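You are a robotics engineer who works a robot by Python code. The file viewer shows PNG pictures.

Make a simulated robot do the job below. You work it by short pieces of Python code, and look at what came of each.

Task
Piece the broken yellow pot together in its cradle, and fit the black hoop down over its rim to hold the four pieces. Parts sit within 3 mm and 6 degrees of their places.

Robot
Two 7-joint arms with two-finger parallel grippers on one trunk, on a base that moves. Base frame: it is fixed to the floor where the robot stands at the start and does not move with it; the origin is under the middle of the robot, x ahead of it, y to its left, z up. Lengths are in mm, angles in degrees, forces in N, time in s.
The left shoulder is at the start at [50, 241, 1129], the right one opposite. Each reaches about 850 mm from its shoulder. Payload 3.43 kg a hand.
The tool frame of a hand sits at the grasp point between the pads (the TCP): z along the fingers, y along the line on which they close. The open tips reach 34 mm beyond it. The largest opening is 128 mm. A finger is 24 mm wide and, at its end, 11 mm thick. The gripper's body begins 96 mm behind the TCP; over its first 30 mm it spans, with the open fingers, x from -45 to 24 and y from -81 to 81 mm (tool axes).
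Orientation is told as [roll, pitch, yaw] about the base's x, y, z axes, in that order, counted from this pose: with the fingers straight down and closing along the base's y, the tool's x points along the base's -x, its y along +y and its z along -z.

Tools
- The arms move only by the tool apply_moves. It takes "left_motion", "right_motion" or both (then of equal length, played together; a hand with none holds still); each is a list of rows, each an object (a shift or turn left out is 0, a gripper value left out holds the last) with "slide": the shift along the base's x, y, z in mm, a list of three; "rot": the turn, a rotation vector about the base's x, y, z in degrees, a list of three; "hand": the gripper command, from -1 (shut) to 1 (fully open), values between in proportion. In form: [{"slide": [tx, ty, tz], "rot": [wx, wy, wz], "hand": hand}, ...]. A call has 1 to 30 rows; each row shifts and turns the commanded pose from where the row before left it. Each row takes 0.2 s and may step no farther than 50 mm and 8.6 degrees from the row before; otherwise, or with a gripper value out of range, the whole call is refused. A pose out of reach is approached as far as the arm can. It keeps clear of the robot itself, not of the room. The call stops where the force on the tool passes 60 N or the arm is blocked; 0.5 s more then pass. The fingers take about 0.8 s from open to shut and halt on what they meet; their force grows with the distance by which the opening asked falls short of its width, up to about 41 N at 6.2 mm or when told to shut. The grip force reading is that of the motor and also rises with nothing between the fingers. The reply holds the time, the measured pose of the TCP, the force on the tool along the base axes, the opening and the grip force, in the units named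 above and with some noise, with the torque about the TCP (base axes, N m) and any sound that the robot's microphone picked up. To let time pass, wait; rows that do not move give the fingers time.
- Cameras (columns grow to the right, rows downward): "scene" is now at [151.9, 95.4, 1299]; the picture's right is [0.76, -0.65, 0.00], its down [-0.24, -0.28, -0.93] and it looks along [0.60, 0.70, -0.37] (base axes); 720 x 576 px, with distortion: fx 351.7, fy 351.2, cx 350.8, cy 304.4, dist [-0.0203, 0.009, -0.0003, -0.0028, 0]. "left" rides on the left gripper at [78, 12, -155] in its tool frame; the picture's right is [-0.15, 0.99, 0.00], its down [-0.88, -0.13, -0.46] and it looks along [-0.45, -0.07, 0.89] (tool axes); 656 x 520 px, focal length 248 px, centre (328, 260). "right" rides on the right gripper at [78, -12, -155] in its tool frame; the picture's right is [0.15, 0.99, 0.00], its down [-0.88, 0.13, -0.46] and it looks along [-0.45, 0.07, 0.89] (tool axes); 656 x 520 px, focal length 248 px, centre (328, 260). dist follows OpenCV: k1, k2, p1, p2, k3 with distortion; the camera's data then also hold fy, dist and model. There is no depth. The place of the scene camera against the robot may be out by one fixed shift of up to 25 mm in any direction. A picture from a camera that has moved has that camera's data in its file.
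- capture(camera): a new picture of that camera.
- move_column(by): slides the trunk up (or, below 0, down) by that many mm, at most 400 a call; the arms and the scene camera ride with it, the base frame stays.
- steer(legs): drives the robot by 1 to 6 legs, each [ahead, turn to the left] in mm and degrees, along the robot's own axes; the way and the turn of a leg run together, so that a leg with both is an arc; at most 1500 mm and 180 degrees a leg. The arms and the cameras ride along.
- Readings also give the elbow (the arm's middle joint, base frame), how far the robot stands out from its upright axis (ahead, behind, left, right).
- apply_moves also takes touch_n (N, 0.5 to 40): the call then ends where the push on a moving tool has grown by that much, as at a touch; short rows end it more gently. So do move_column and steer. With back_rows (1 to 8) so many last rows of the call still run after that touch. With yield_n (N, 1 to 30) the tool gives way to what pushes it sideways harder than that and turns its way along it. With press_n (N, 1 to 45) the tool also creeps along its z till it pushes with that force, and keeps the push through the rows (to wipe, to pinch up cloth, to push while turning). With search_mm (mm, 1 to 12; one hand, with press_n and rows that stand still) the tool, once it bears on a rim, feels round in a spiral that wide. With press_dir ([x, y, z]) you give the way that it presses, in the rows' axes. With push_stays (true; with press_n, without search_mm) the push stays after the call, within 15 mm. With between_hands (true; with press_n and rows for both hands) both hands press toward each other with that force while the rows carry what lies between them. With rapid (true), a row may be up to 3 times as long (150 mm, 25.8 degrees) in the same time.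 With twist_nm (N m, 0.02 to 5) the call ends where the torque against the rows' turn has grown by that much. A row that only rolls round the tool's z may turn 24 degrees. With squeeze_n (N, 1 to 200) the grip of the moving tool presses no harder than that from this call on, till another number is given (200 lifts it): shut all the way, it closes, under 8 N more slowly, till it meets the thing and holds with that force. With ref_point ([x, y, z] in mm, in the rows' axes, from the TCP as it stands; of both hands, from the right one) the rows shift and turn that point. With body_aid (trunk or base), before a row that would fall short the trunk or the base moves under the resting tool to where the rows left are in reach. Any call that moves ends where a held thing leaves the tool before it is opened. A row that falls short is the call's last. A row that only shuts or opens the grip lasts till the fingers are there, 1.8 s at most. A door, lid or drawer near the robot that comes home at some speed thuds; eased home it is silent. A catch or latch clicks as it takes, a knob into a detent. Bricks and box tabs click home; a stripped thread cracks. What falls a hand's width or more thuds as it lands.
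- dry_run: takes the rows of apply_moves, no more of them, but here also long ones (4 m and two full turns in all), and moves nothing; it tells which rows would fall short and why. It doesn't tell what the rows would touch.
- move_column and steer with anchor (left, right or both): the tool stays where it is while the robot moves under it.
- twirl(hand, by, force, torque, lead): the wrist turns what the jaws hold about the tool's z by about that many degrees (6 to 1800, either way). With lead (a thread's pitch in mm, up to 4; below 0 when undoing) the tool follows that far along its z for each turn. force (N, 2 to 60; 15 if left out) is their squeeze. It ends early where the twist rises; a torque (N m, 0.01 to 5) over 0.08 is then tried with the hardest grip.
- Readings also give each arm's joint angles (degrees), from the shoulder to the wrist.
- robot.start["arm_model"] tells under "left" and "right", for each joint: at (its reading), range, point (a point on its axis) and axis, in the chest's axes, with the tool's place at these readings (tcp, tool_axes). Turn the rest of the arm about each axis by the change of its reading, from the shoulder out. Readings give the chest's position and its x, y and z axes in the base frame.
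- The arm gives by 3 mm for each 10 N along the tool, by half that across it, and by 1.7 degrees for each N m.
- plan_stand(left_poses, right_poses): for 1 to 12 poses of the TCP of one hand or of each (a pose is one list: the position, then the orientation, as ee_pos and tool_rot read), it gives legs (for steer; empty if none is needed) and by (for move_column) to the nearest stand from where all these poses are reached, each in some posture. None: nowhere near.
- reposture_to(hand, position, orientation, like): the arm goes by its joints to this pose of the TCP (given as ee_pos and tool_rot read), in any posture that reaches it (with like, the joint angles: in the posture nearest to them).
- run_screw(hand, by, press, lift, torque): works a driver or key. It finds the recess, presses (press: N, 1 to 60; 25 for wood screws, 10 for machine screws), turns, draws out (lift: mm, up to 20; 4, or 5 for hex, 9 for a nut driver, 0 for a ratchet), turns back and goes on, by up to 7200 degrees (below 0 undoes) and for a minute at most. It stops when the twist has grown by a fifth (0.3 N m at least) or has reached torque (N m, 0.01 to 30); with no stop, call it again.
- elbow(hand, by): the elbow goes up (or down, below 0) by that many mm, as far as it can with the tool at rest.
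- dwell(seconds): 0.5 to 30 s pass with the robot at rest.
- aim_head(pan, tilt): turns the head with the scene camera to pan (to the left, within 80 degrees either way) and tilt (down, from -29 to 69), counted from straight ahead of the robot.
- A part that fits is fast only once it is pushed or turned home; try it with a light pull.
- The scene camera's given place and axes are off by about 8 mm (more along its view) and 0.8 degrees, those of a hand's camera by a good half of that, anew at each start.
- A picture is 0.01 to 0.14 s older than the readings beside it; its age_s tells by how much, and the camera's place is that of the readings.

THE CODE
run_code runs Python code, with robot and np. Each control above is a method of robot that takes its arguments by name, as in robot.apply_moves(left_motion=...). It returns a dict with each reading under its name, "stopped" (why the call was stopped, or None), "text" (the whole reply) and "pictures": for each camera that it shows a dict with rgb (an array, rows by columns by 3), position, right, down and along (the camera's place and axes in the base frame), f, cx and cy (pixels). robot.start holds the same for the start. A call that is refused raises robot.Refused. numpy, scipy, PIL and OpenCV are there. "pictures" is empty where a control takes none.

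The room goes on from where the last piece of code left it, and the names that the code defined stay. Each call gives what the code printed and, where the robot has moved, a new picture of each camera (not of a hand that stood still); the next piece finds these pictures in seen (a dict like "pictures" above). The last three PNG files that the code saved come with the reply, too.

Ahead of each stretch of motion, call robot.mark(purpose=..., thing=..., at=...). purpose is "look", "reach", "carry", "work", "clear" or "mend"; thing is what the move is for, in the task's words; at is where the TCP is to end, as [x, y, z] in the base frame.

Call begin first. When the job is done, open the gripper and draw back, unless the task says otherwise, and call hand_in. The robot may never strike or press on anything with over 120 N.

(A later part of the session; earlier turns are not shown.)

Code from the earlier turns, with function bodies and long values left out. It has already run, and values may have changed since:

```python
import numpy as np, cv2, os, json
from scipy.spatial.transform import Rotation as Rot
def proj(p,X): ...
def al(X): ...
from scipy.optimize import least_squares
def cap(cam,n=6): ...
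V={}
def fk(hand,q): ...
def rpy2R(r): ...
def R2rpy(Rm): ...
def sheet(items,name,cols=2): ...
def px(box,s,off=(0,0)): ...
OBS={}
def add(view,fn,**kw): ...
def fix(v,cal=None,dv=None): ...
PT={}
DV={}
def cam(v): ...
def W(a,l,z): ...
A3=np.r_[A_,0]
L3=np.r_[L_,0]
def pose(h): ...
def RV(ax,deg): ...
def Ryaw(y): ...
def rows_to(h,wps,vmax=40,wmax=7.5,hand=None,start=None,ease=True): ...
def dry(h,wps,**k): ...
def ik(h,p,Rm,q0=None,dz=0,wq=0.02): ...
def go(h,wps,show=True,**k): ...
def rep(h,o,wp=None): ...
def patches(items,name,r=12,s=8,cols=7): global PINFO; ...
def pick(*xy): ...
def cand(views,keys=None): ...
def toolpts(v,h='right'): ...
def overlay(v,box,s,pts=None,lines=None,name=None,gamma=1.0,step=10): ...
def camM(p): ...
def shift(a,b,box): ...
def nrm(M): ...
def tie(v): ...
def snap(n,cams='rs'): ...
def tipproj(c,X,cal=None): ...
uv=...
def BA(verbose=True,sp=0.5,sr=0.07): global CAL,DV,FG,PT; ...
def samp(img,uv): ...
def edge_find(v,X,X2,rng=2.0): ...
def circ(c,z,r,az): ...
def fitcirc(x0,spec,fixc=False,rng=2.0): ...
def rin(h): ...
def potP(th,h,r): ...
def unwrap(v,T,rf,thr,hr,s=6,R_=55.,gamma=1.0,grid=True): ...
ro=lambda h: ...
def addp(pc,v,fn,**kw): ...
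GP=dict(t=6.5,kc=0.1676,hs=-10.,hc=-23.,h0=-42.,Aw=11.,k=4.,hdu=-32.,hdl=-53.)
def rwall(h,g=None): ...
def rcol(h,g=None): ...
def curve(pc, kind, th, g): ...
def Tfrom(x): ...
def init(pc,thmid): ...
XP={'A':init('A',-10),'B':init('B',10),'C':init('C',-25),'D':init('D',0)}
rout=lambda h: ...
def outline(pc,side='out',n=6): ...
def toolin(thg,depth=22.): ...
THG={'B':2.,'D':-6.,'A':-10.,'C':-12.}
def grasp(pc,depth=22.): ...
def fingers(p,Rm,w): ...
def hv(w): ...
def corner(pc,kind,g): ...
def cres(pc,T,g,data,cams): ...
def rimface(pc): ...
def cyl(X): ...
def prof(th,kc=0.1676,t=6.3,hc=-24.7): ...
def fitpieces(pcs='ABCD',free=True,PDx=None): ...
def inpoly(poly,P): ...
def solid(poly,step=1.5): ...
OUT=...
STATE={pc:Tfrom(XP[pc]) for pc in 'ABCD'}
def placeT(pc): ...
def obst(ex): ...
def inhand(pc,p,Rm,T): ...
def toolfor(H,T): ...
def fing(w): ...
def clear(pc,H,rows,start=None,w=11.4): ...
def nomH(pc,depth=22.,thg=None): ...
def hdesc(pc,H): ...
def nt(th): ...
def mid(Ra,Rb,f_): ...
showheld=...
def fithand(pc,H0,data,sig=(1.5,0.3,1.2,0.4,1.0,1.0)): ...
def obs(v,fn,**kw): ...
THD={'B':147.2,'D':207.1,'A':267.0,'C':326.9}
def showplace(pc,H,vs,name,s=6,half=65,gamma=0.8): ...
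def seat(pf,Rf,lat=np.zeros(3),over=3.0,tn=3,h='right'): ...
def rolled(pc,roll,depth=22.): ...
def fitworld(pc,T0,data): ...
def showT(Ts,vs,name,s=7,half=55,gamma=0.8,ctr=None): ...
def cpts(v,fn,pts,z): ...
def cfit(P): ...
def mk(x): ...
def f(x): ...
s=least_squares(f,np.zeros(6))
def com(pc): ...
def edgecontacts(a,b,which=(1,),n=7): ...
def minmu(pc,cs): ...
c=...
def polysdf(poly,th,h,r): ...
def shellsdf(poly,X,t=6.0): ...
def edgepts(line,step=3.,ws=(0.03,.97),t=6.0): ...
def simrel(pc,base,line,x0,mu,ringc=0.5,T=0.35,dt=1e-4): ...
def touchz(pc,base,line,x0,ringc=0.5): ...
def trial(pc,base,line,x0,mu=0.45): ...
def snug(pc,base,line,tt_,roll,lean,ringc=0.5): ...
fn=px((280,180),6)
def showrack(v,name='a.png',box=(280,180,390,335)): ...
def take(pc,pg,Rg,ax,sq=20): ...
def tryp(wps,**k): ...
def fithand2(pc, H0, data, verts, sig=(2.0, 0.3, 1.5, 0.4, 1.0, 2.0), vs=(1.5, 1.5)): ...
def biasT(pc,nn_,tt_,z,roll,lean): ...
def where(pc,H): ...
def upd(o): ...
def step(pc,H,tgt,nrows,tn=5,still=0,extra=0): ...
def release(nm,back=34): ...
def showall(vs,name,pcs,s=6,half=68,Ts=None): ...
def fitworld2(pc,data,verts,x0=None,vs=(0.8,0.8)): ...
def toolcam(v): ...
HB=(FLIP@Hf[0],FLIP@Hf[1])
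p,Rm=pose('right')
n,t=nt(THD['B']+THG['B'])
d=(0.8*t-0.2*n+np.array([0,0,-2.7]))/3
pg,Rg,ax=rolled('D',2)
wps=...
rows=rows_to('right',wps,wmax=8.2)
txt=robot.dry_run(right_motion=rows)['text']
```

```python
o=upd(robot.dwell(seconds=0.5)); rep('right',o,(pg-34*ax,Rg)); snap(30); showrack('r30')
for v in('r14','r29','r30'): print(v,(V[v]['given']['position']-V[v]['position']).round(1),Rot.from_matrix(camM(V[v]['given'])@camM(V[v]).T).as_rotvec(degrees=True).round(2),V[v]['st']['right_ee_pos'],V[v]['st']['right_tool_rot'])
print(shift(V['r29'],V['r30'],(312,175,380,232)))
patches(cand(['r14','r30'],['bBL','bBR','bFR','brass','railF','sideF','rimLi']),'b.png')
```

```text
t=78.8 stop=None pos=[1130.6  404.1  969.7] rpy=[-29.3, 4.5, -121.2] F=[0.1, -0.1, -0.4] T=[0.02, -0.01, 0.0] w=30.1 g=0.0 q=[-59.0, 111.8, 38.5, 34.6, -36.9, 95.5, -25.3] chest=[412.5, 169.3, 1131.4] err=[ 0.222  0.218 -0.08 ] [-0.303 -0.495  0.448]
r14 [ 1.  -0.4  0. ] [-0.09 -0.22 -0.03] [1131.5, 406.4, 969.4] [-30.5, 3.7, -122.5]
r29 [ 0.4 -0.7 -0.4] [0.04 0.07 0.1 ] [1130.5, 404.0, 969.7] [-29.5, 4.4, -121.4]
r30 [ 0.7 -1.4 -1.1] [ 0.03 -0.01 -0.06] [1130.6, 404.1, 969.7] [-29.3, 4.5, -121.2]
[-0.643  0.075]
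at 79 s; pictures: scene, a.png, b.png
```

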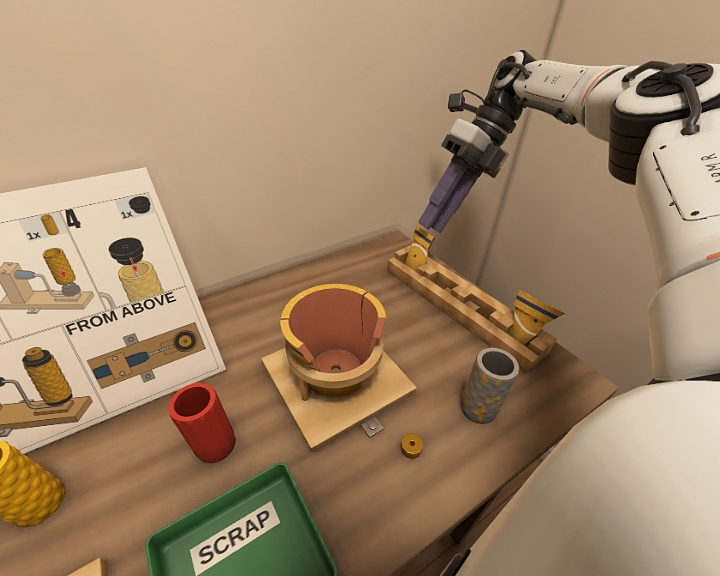

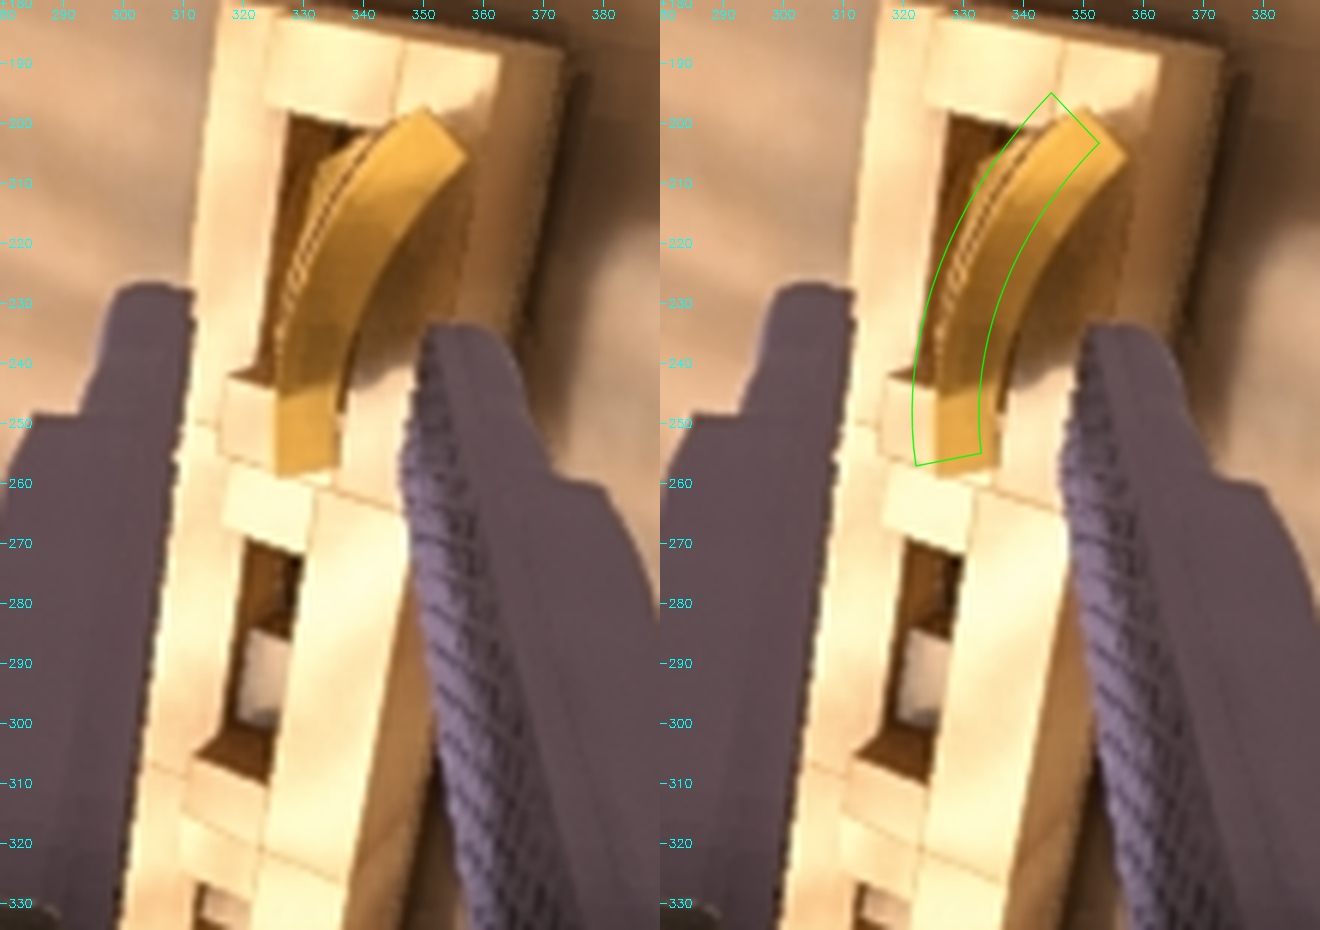

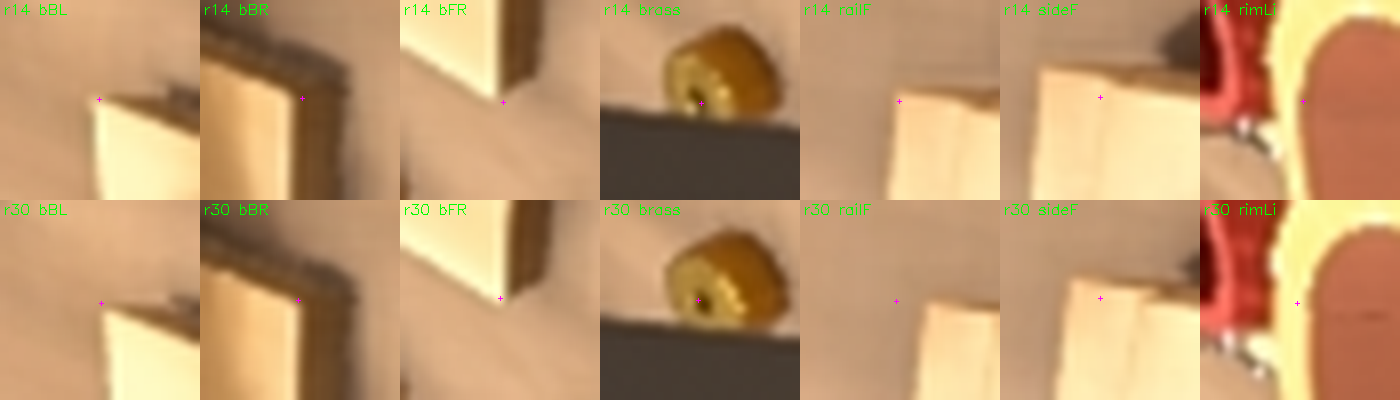

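```python
for a,b in(('s5','s14'),('s14','s30'),('s14','s16'),('s16','s18')):
    out=[]
    for box,X in(((384,250,404,275),PT['railF']),((522,345,560,376),PT['kFN']),((395,425,430,460),PT['brass'])):
        out.append((shift(V[a],V[b],box)-(proj(cam(b),X)-proj(cam(a),X))[0]).round(1))
    print(a,b,out)
fn=px((280,180),6); uv=np.array([fn(424,104),fn(468,157),fn(277,477),fn(336,464)])
Xc=np.vstack([corner('D',k,GP) for k in('cL','iL','cR','iR')]); T=STATE['D']; c=cam('r30'); p,Rm=pose('right'); ctr=(Xc@T[0].T+T[1]).mean(0)
def mk(x): D=RV(Rm[:,2],x[2]); return D@T[0],D@(T[1]-ctr)+ctr+x[0]*Rm[:,0]+x[1]*Rm[:,1]
s=least_squares(lambda x:(proj(c,Xc@mk(x)[0].T+mk(x)[1])-uv).ravel(),[0,0,0.01]); print(s.x,s.fun.round(1))
```

```text
s5 s14 [array([0.3, 0.2]), array([1.7, 0.2]), array([-0.1,  0.2])]
s14 s30 [array([ 0.9, -0.3]), array([ 0.1, -0.3]), array([-0. , -0.1])]
s14 s16 [array([ 0., -0.]), array([-0.5, -0.9]), array([ 0. , -0.1])]
Traceback (most recent call last):
  File "code71", line 5, in <module>
    out.append((shift(V[a],V[b],box)-(proj(cam(b),X)-proj(cam(a),X))[0]).round(1))
                ~~~~~^^^^^^^^^^^^^^^
  File "code18", line 5, in shift
    M=np.eye(2,3,dtype=np.float32); cv2.findTransformECC(g(a),g(b),M,cv2.MOTION_TRANSLATION); return M[:,2]
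                                    ~~~~~~~~~~~~~~~~~~~~^^^^^^^^^^^^^^^^^^^^^^^^^^^^^^^^^^^^
cv2.error: OpenCV(4.12.0) /io/opencv/modules/video/src/ecc.cpp:589: error: (-7:Iterations do not converge) The algorithm stopped before its convergence. The correlation is going to be minimized. Images may be uncorrelated or non-overlapped in function 'findTransformECC'
at 79 s; pictures: none, as the robot has not moved
```

```python
def refit_rack(pc,v,kinds,uv):
    Xc=np.vstack([corner(pc,k,GP) for k in kinds]); T=STATE[pc]; c=cam(v); p,Rm=toolpts(v); ctr=(Xc@T[0].T+T[1]).mean(0)
    def mk(x): D=RV(Rm[:,2],x[2]); return D@T[0],D@(T[1]-ctr)+ctr+x[0]*A3+x[1]*L3
    s=least_squares(lambda x:(proj(c,Xc@mk(x)[0].T+mk(x)[1])-uv).ravel(),[0,0,0.01]); print(s.x,s.fun.round(1))
    STATE[pc]=mk(s.x); XP[pc]=np.r_[STATE[pc][1],Rot.from_matrix(STATE[pc][0]).as_rotvec()]
fn=px((280,180),6); refit_rack('D','r30',('cL','iL','cR','iR'),np.array([fn(424,104),fn(468,157),fn(277,477),fn(336,464)]))
pg,Rg,ax=rolled('D',2)
HD=take('D',pg,Rg,ax); snap(31); showrack('r31')
```

```text
[-0.477 -4.139  1.579] [-0.2  0.2  0.1 -0.  -0.5 -0.2  0.6  0.1]
t=80.5 stop=None pos=[1117.7  411.6  941. ] rpy=[-30.3, 3.9, -123.3] F=[0.2, -0.1, 0.1] T=[0.02, 0.01, -0.01] w=30.1 g=0.0 q=[-57.4, 110.1, 32.8, 41.4, -33.5, 89.1, -22.9] chest=[410.6, 168.9, 1128.9] err=[-1.983  0.224  0.536] [ 0.324  0.176 -0.205]
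  | right joints allow a turn about the tool's z of: [210.0, -150.0]
t=82.2 stop=None pos=[1119.8  408.8  939.4] rpy=[-30.1, 3.7, -123.4] F=[1.2, -1.3, 2.1] T=[-0.14, -0.23, -0.07] w=11.2 g=17.8 q=[-57.9, 110.5, 32.8, 40.4, -33.2, 89.5, -23.1] chest=[410.5, 168.6, 1128.9] err=[ 0.117 -2.576 -1.064] [ 0.048  0.119 -0.319]
  | right joints allow a turn about the tool's z of: [210.0, -150.0]
(array([ 2.09, -1.73, -0.04]), array([-0.11, -2.14, -0.29]))
at 82 s; pictures: scene, right, a.png
```

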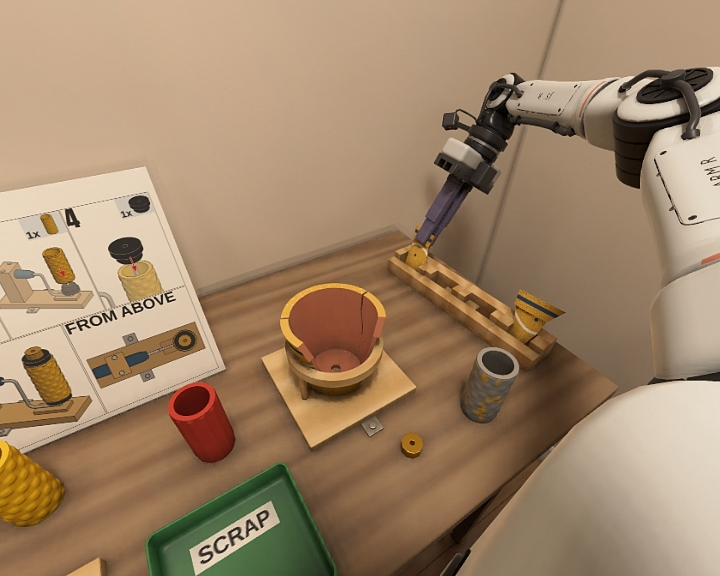

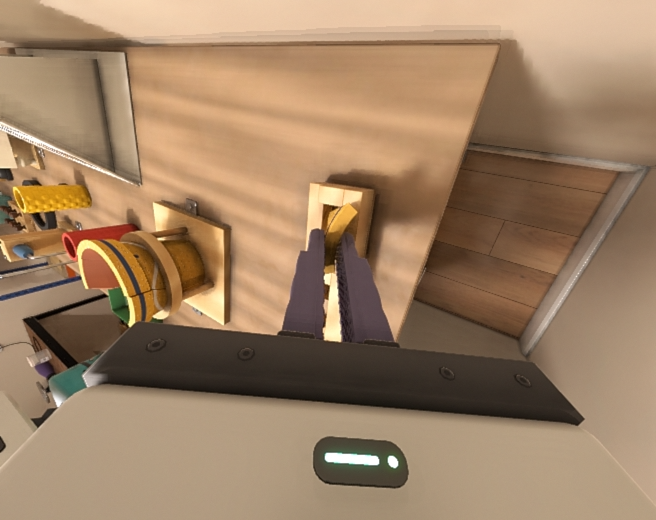

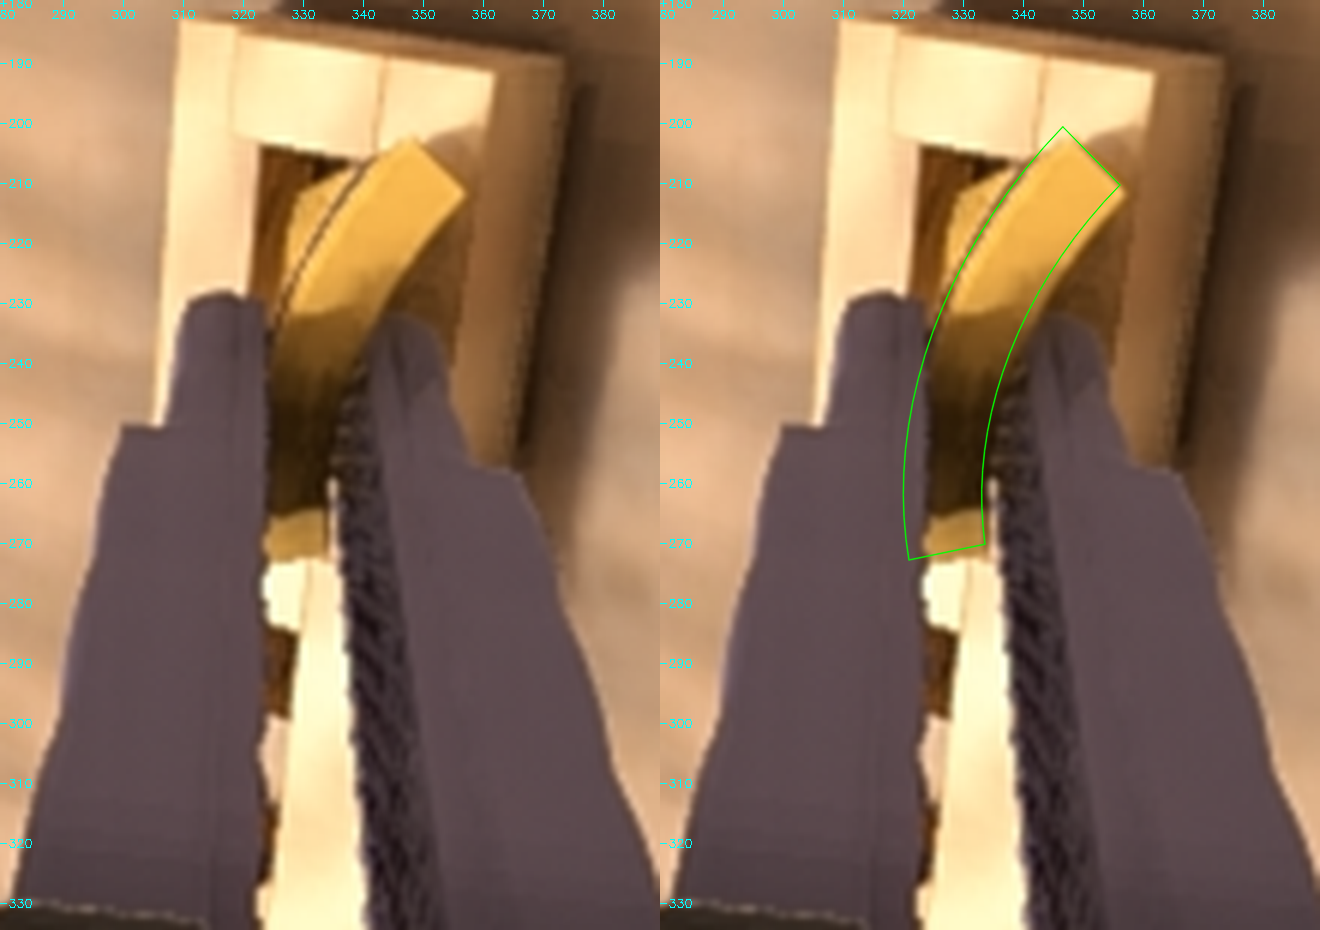

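```python
THG['D']=-0.5; Hn=nomH('D'); D_=RV([0,1,0],-2.1); c_=np.array([0,0,23.]); HD=(D_@Hn[0],D_@(Hn[1]-c_)+c_)
p,Rm=pose('right'); pf,Rf=toolfor(HD,biasT('D',-1.5,4,58,0,-1)); print(pf,al(pf),R2rpy(Rf))
cands={'front':[(p-38*ax,Rm),(W(900,-690,1005),RV(A3,10)@RV(L3,-5)@Ryaw(-112)),(W(790,-610,1045),RV(L3,-8)@Ryaw(-95)),(W(722,-500,1058),RV(L3,-9)@Ryaw(-75)),(pf+[0,0,15]+10*nt(240)[0],Rf),(pf,Rf)],
'over':[(p-38*ax,Rm),(W(900,-690,1010),RV(A3,10)@RV(L3,-5)@Ryaw(-112)),(W(820,-590,1075),RV(L3,-8)@Ryaw(-95)),(W(770,-470,1085),RV(L3,-9)@Ryaw(-75)),(pf+[0,0,35]+6*nt(290)[0],Rf),(pf,Rf)]}
for k,w in cands.items(): print(k,end=' '); tryp(w+[toolfor(HD,placeT('D'))],vmax=35); clear('D',HD,rows_to('right',w,vmax=35))
OUT['D']=[(-37.4,0),(-27.5,-25),(-24.5,-48),(-11.3,-88),(31.5,-74),(29.5,-50),(18.8,-25),(15.3,0)]
lineD=[(-37.8,0),(-27.9,-25),(-24.9,-48),(-11.7,-88.4),(31.8,-74.3),(60.6,-84.6)]; baseD=lineD+[(60.6,-110),(-80,-110),(-80,0)]
for tt_ in(0.3,1,2):
    for roll in(-1,0,1):
        x0,wh=snug('D',baseD,lineD,tt_,roll,-1); r=simrel('D',baseD,lineD,x0,0.45,T=0.2,dt=2e-4); print(np.round(x0,1),wh,'->',r[0],r[1],r[2])
```

```text
[ 745.485  421.937 1039.225] [ 756.407 -402.029] [  8.52    2.077 -63.089]
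front 18 every row is in reach
[[182.6 180.7 177.2 174.3 168.7 163.4 156.3 149.9 143.4 137.7 129.7 122.6 114.1 107.  102.5 100.2 102.9 107.1  95.7  81.9  68.   55.4  44.6  35.7  30.2  29.9
   26.1  28.2  33.6  34.1  32.9  26.7  21.6  16.7]
 [190.2 191.1 190.  189.1 184.  179.3 172.5 166.3 160.2 155.  147.9 142.  135.2 130.3 127.7 124.2 114.4 105.8  95.1  86.   77.9  72.1  68.1  67.5  67.7  67.4
   65.5  68.1  70.3  73.2  72.   62.9  54.7  46.7]
 [856.7 865.1 875.  884.9 888.4 892.2 894.8 897.8 901.4 905.3 910.5 915.7 921.1 926.4 931.3 936.1 939.7 943.4 945.9 948.4 950.6 952.8 954.4 956.  956.6 957.1
  956.9 956.7 956.1 955.4 954.1 952.9 945.5 938.1]]
over 18 every row is in reach
[[182.5 180.6 176.8 173.8 167.6 161.7 154.3 147.7 142.1 137.4 133.5 130.8 129.6 130.6 127.6 114.7 101.1  88.   72.1  56.7  40.7  26.5  16.6  16.   18.7  23.8
   30.9  41.7  33.8  25.9  20.9  16.7]
 [190.2 191.1 189.9 188.8 183.1 177.9 171.  164.7 159.8 156.1 154.1 153.9 148.  138.  127.9 119.5 110.  102.2  93.8  87.6  83.3  81.9  81.   81.   82.2  83.8
   84.3  86.5  76.6  66.6  56.5  46.7]
 [856.8 865.4 875.7 886.  890.  894.4 897.9 901.8 907.5 913.4 922.3 931.2 940.8 950.4 958.4 966.4 970.5 974.6 976.7 978.8 980.4 981.9 982.9 983.8 983.6 983.4
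  980.5 977.6 968.6 959.5 948.8 938.1]]
[ 0.1  0.3  1.7 -1.  -1.   0. ] (-12, -86) -> [ 0.2  0.1 -0.4] [-0.4 -0.3 -0.1] 0.0
[-0.2  0.3  0.2  0.  -1.   0. ] (-11, -88) -> [ 0.5  0.1 -0.5] [-0.3  0.1 -0.1] 0.0
[-0.4  0.3  0.9  1.  -1.   0. ] (-9, -88) -> [ 1.1  0.4 -0.5] [-0.1  0.8  0.3] 0.0
[-0.4  1.   0.1 -1.  -1.   0. ] (31, -75) -> [ 0.5 -0.2 -0.5] [-0.2  0.1 -0.3] 0.0
[-0.6  1.   0.5  0.  -1.   0. ] (-10, -88) -> [ 1.1  0.5 -0.5] [-0.1  0.8  0.4] 0.0
[-0.7  1.   1.2  1.  -1.   0. ] (-8, -87) -> [ 2.2  0.2 -0.8] [0.5 2.2 0.4] 0.1
[-0.8  2.   0.6 -1.  -1.   0. ] (31, -75) -> [ 0.9  0.1 -0.6] [-0.1  0.6  0.1] 0.0
[-1.1  2.   0.9  0.  -1.   0. ] (-7, -87) -> [ 2.7  0.4 -0.9] [0.6 2.7 0.7] 0.1
[-1.2  2.   1.6  1.  -1.   0. ] (-6, -87) -> [ 4.2 -0.8 -1.6] [1.4 4.6 0.1] 3.0
at 82 s; pictures: scene
```

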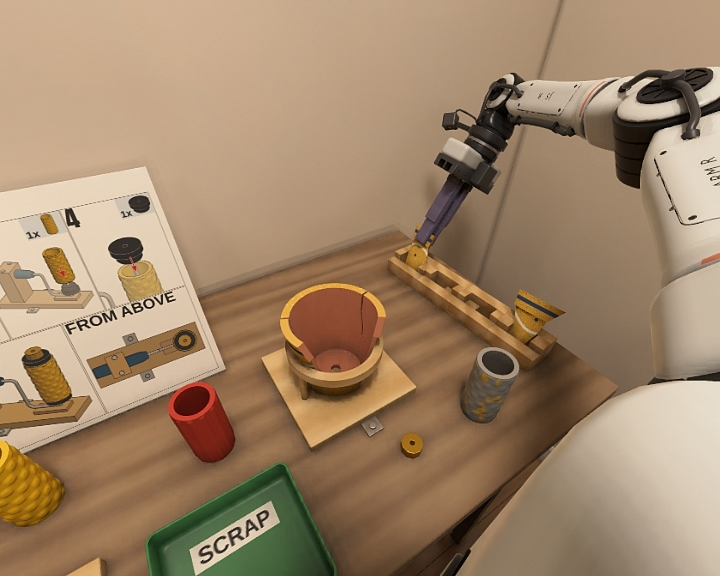

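```python
wps=cands['front']
robot.mark(purpose="carry",thing="third pot piece",at=[float(x) for x in toolfor(HD,placeT('D'))[0]])
o=go('right',[wps[0]],vmax=15,touch_n=8)
if not o['stopped']:
    snap(32); o=go('right',wps[1:],vmax=35); snap(33)
    showheld('D',HD,['s32','s33','r33'],'a.png',6,half=58)
```

```text
t=84.1 stop=None pos=[1134.5  399.3  972.9] rpy=[-30.4, 3.6, -123.5] F=[0.2, 0.8, 0.0] T=[-0.01, 0.0, 0.02] w=11.0 g=20.5 q=[-58.4, 113.1, 33.1, 31.4, -31.6, 96.7, -25.9] chest=[410.7, 169.0, 1128.9] err=[-0.755  1.536  0.586] [ 0.082  0.305 -0.081]
  | right joints allow a turn about the tool's z of: [210.0, -150.0]
t=87.7 stop=None pos=[ 748.7  425.  1038.3] rpy=[8.5, 2.0, -62.9] F=[-0.7, -0.9, -0.4] T=[-0.05, 0.03, 0.0] w=11.0 g=20.7 q=[-44.5, 120.7, 70.4, 129.4, -68.6, 93.5, 22.6] chest=[411.9, 168.3, 1128.9] err=[ 3.215  3.063 -0.925] [-0.078 -0.017  0.19 ]
  | right joints allow a turn about the tool's z of: [170.0, -190.0]
s32 (np.int64(379), np.int64(175), np.int64(475), np.int64(291))
s33 (np.int64(284), np.int64(275), np.int64(380), np.int64(391))
r33 (np.int64(282), np.int64(177), np.int64(378), np.int64(293))
at 88 s; pictures: scene, right, a.png
```

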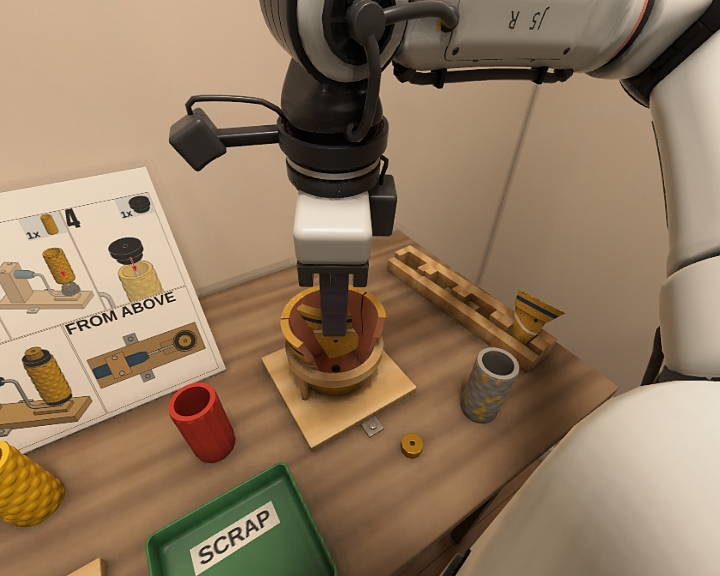

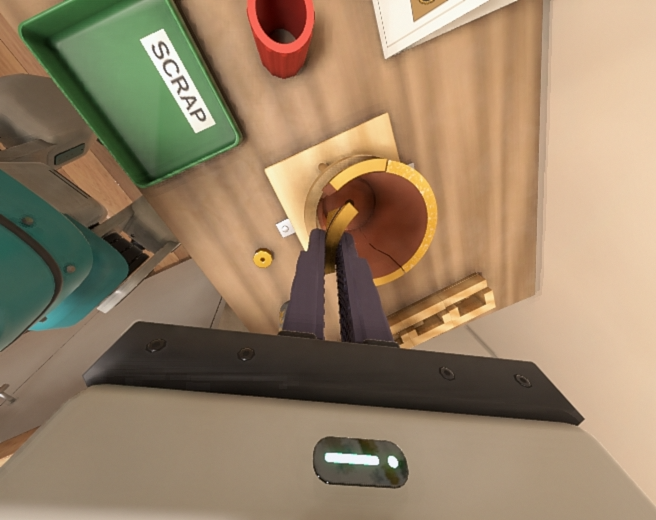

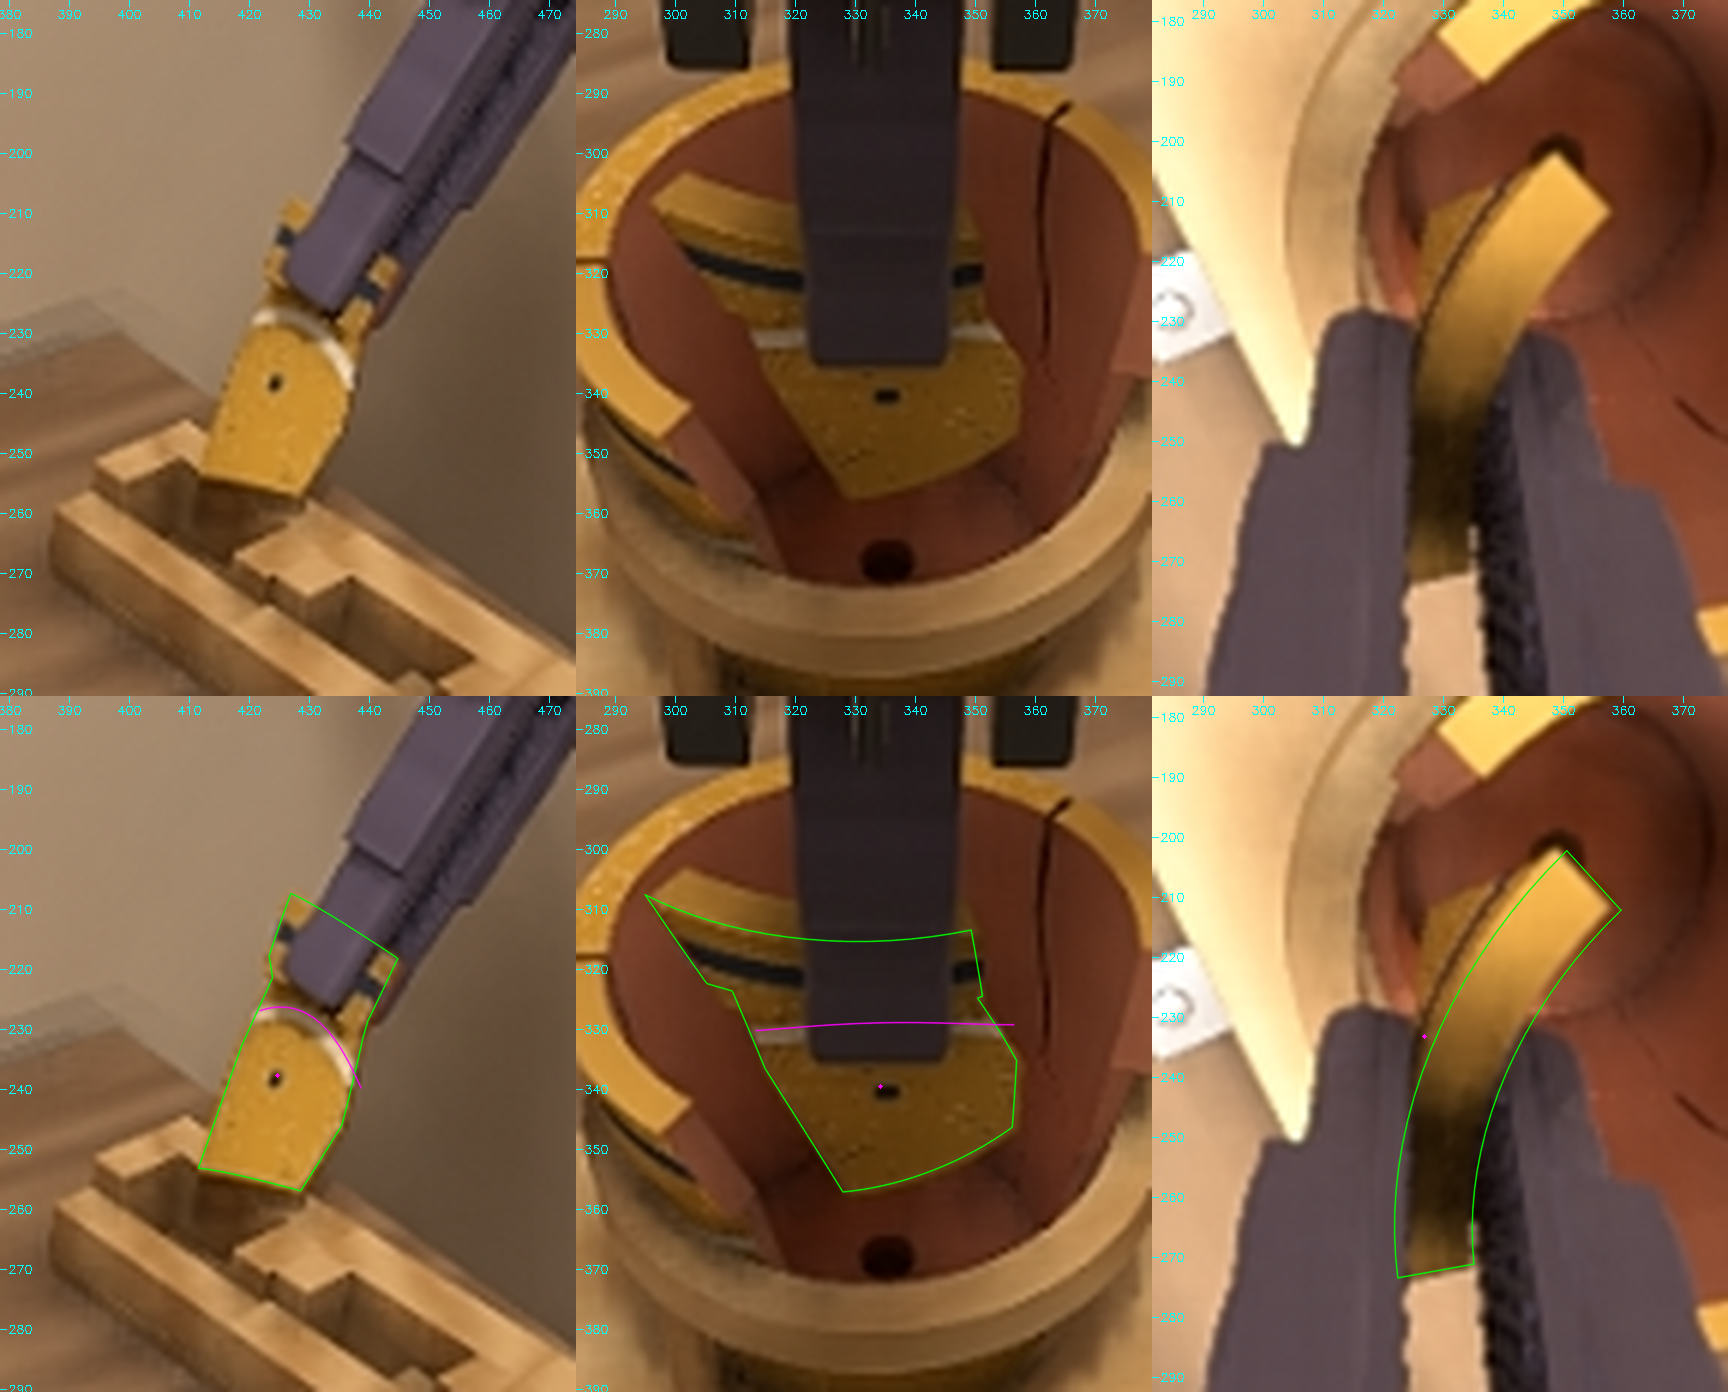

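```python
patches(cand(['r33'],['rimRi','bFL','bBL','brass','screw','lTL','lTR','lBR','lBL'])+cand(['s33'],['bFL','bFR','brass','lTR','lBR']),'b.png')
fs=px((284,275),6,(576,0)); f2=px((379,175),6); fr=px((282,177),6,(1152,0))
datD=obs('s33',fs,cL=[(651,205)],iL=[(686,172)],dot=[(887,397)],stripe=[(695,258),(795,281),(965,276)],white=[(765,341),(800,337),(965,331),(995,333)])+obs('s32',f2,dot=[(275,382)],white=[(260,318),(290,317),(325,340),(347,375)],stripe=[(286,237),(370,291)])+obs('r33',fr,cL=[(1556,152)],iL=[(1612,211)],iR=[(1471,574)])
vtD=[('s33',3,'o',fs(848,499)),('s33',4,'o',fs(1019,431)),('s33',5,'o',fs(1021,362)),('s32',3,'o',f2(198,477)),('s32',4,'o',f2(300,496))]
GP['LD']=-37.4; GP['RD']=15.3
HD=fithand2('D',HD,datD,vtD); showheld('D',HD,['s32','s33','r33'],'a.png',6,half=58); where('D',HD)
```

```text
D before [-0.   0.   0.   0.  -2.1 -0. ] after [-0.03 -0.16  1.19  0.26 -3.17  0.3 ] +- [0.25 0.18 0.25 0.29 0.39 0.38] rms 0.33
  vertex 3 [-11.6 -87.8] abs 195.5
  vertex 4 [ 31.6 -73.3] abs 238.7
  vertex 5 [ 29.7 -48.7] abs 236.8
s32 (np.int64(379), np.int64(175), np.int64(475), np.int64(291))
s33 (np.int64(285), np.int64(275), np.int64(381), np.int64(391))
r33 (np.int64(281), np.int64(177), np.int64(377), np.int64(293))
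D n,t,z [-5.7  2.7 55.9] roll,lean,yaw [ 1.1 -1.3 -0.3] F [ 1.   0.5 -0.4]  Tq [ 0.03 -0.05  0.  ]
at 88 s; pictures: b.png, a.png
```

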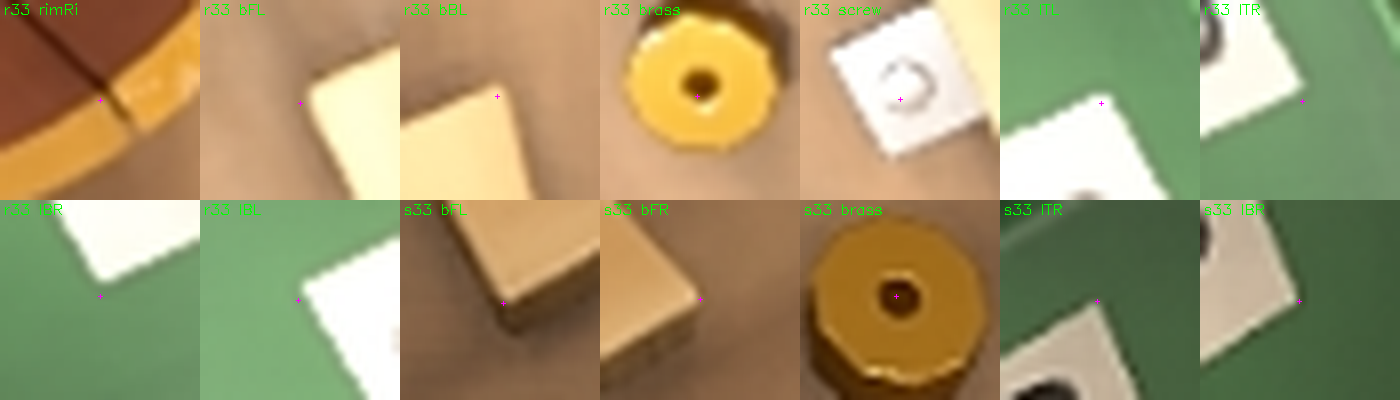

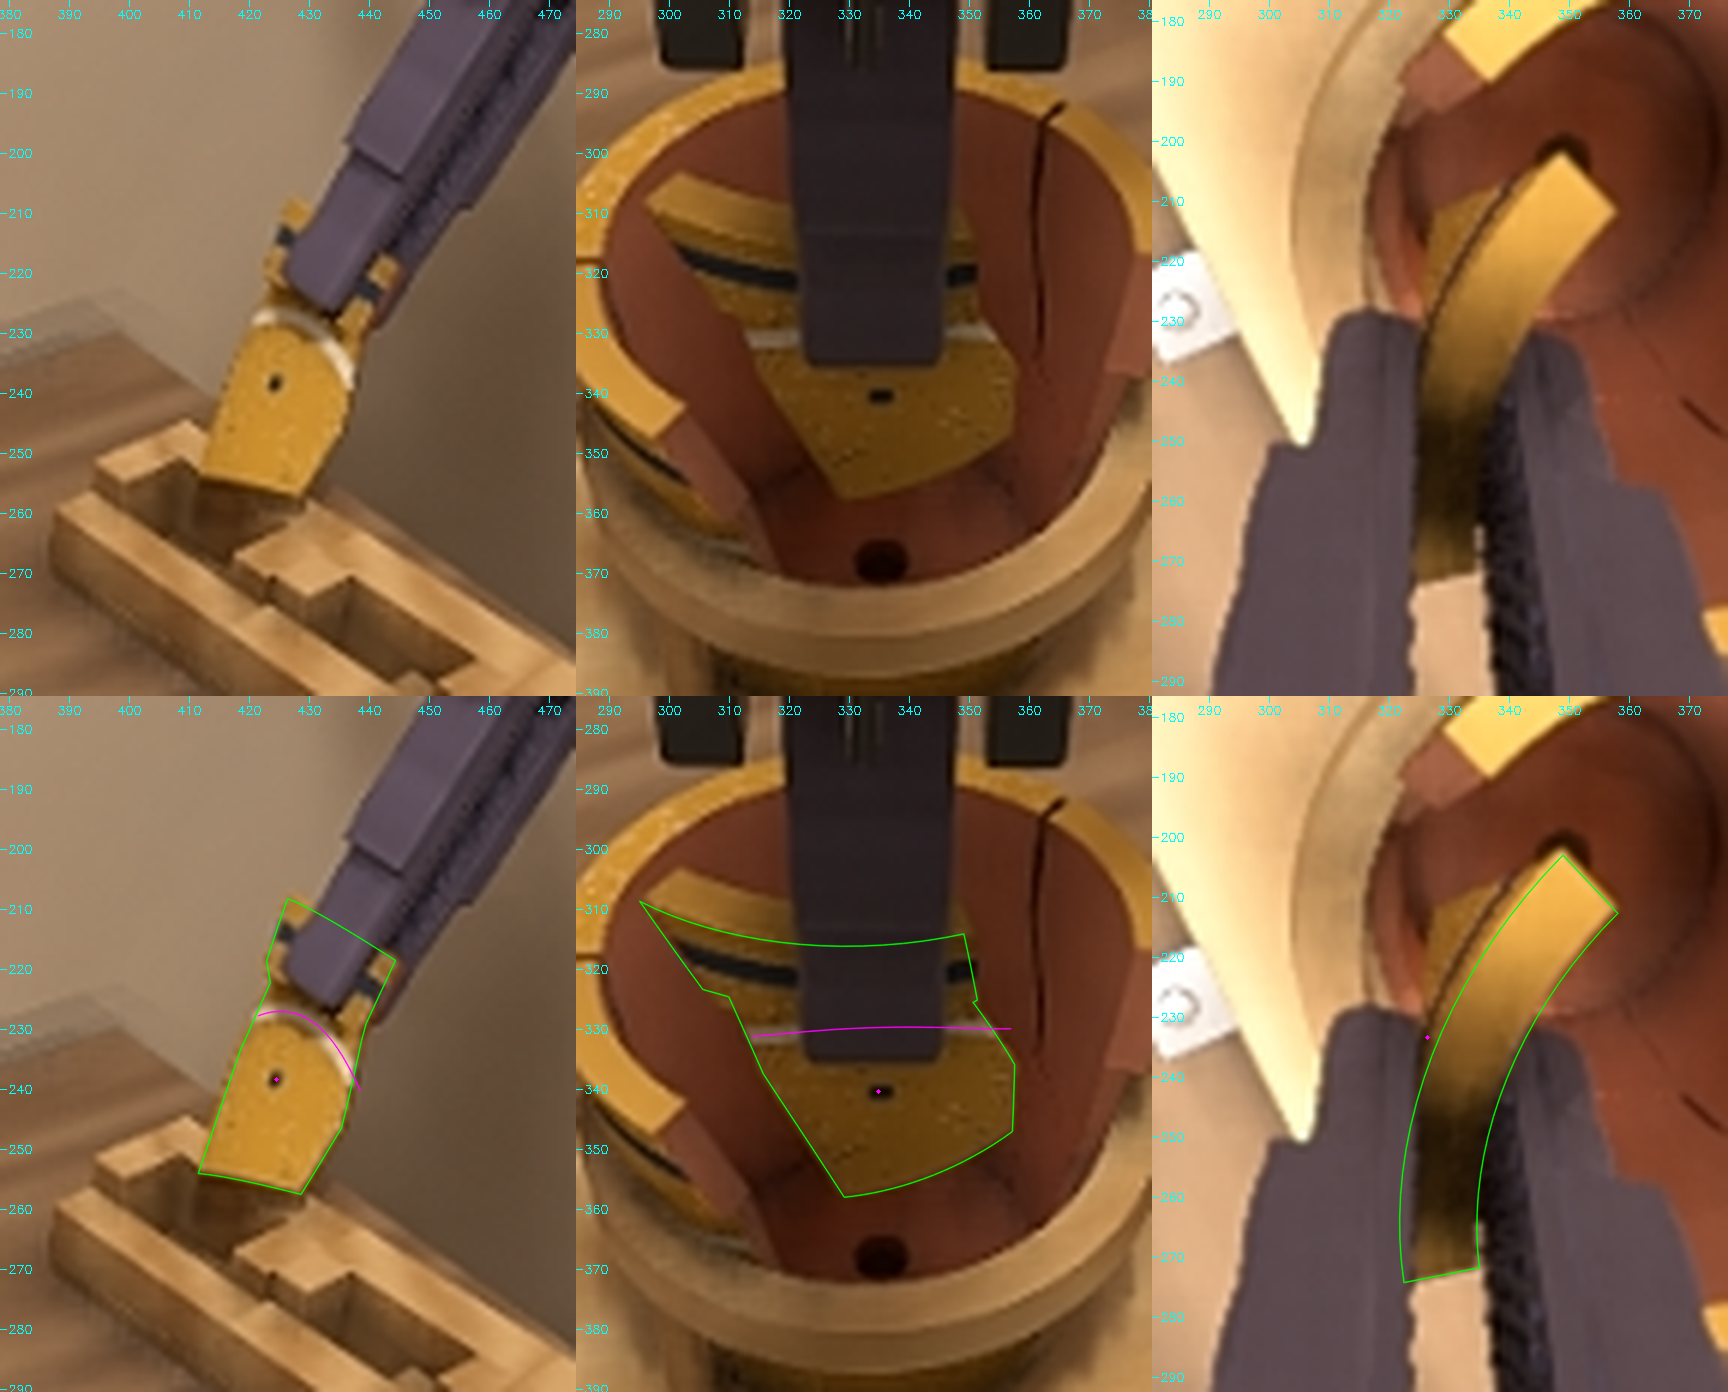

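```python
def solveDV(v,sp=1.5,sr=0.12):
    ks=[k for k in OBS if v in OBS[k] and k in PT]; X=np.array([PT[k] for k in ks]); uv=np.array([OBS[k][v] for k in ks])
    s=least_squares(lambda d:np.r_[d/([sp]*3+[sr]*3),((proj(fix(v,None,d),X)-uv)/0.35).ravel()],np.zeros(6),loss='soft_l1',f_scale=2)
    DV[v]=s.x; print(v,'DV',s.x.round(2),'res',(s.fun[6:]*.35).round(1),'tcp offset',(truetool(v)[0]-toolpts(v,'right' if v[0]=='r' else 'left')[0]).round(1))
def truetool(v):
    p,Rm=toolpts(v,'right' if v[0]!='l' else 'left'); d=DV.get(v)
    if d is None: return p,Rm
    c0=fix(v)['position']; D=Rot.from_rotvec(np.radians(d[3:])).as_matrix(); return c0+d[:3]+D@(p-c0),D@Rm
pick((306,92),(502,83),(701,85),(906,87),(1108,91),(1306,87),(104,285),(299,286))
solveDV('r33')
HD=fithand2('D',(D_@Hn[0],D_@(Hn[1]-c_)+c_),datD,vtD)
OFF=np.zeros(3)
def setoff(v):
    global OFF; OFF=truetool(v)[0]-toolpts(v,'right' if v[0]=='r' else 'left')[0]
def corr(H):
    # fold the reading's offset into the in-hand pose, for the present turn of the hand
    p,Rm=pose('right'); return H[0],H[1]+Rm.T@OFF
setoff('r33'); where('D',corr(HD))
wps=[toolfor(corr(HD),biasT('D',-2.2,3.5,28,-0.5,-1)),toolfor(corr(HD),biasT('D',-1.6,2.0,8,-0.5,-1))]
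clear('D',corr(HD),rows_to('right',wps,vmax=8))
```

```text
r33 DV [ 0.28 -1.44  0.74 -0.06 -0.02 -0.05] res [-0.2 -0.   0.1  0.1 -0.2  0.2 -0.3 -0.3  0.   0.2  0.1 -0.1  0.4  0.  -0.1  0. ] tcp offset [ 0.3 -1.7  0.8]
D before [-0.   0.   0.   0.  -2.1 -0. ] after [ 0.65 -0.21  1.38  0.09 -2.55 -0.03] +- [0.19 0.18 0.24 0.29 0.33 0.39] rms 0.28
  vertex 3 [-11.5 -87.9] abs 195.6
  vertex 4 [ 31.6 -73.3] abs 238.7
  vertex 5 [ 29.1 -48.6] abs 236.2
D n,t,z [-5.2  3.7 56.5] roll,lean,yaw [ 0.5 -1.1  0.1] F [ 1.   0.5 -0.4]  Tq [ 0.03 -0.05  0.  ]
[[ 16.   15.4  13.4  11.1   9.6   8.1   6.7   5.4   4.1   3.4   2.9   2.3   1.9   1.5   1.3   1.1]
 [ 43.6  42.2  39.5  36.9  34.4  32.1  29.9  28.   26.3  24.9  23.4  21.9  20.3  18.7  17.9  17. ]
 [934.8 933.1 929.7 926.2 922.8 919.3 915.9 912.4 909.  905.5 902.1 898.6 895.1 891.7 889.9 888.2]]
at 88 s; pictures: none, as the robot has not moved
```

```python
wps=[toolfor(corr(HD),biasT('D',-2.8,3.8,28,-0.5,-1)),toolfor(corr(HD),biasT('D',-2.0,2.6,9,-0.5,-1))]
o=go('right',wps,vmax=8,touch_n=2.5); snap(34); where('D',corr(HD))
patches(cand(['r34'],['rimRi','rimLi','bFL','bBL','brass','screw','lTL','lTR','lBR','lBL']),'b.png')
showplace('D',HD,['s34','r34'],'a.png')
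```

```text
t=90.2 stop=None pos=[745.4 421.9 991.4] rpy=[8.8, 3.2, -63.2] F=[0.4, 0.3, 1.2] T=[0.1, -0.12, 0.07] w=11.0 g=21.0 q=[-47.7, 119.2, 65.8, 135.2, -76.0, 87.1, 26.7] chest=[411.8, 168.4, 1129.0] err=[-0.083 -2.167  0.625] [ 0.234 -0.086 -0.159]
  | right joints allow a turn about the tool's z of: [160.0, -200.0]
D n,t,z [-1.   4.4  9.7] roll,lean,yaw [-0.7 -0.8 -0.2] F [-0.5 -0.1  1.2]  Tq [-0.04  0.15  0.07]
s34 (268, 264, 398, 394)
r34 (320, 174, 450, 304)
at 90 s; pictures: scene, right, b.png, a.png
```

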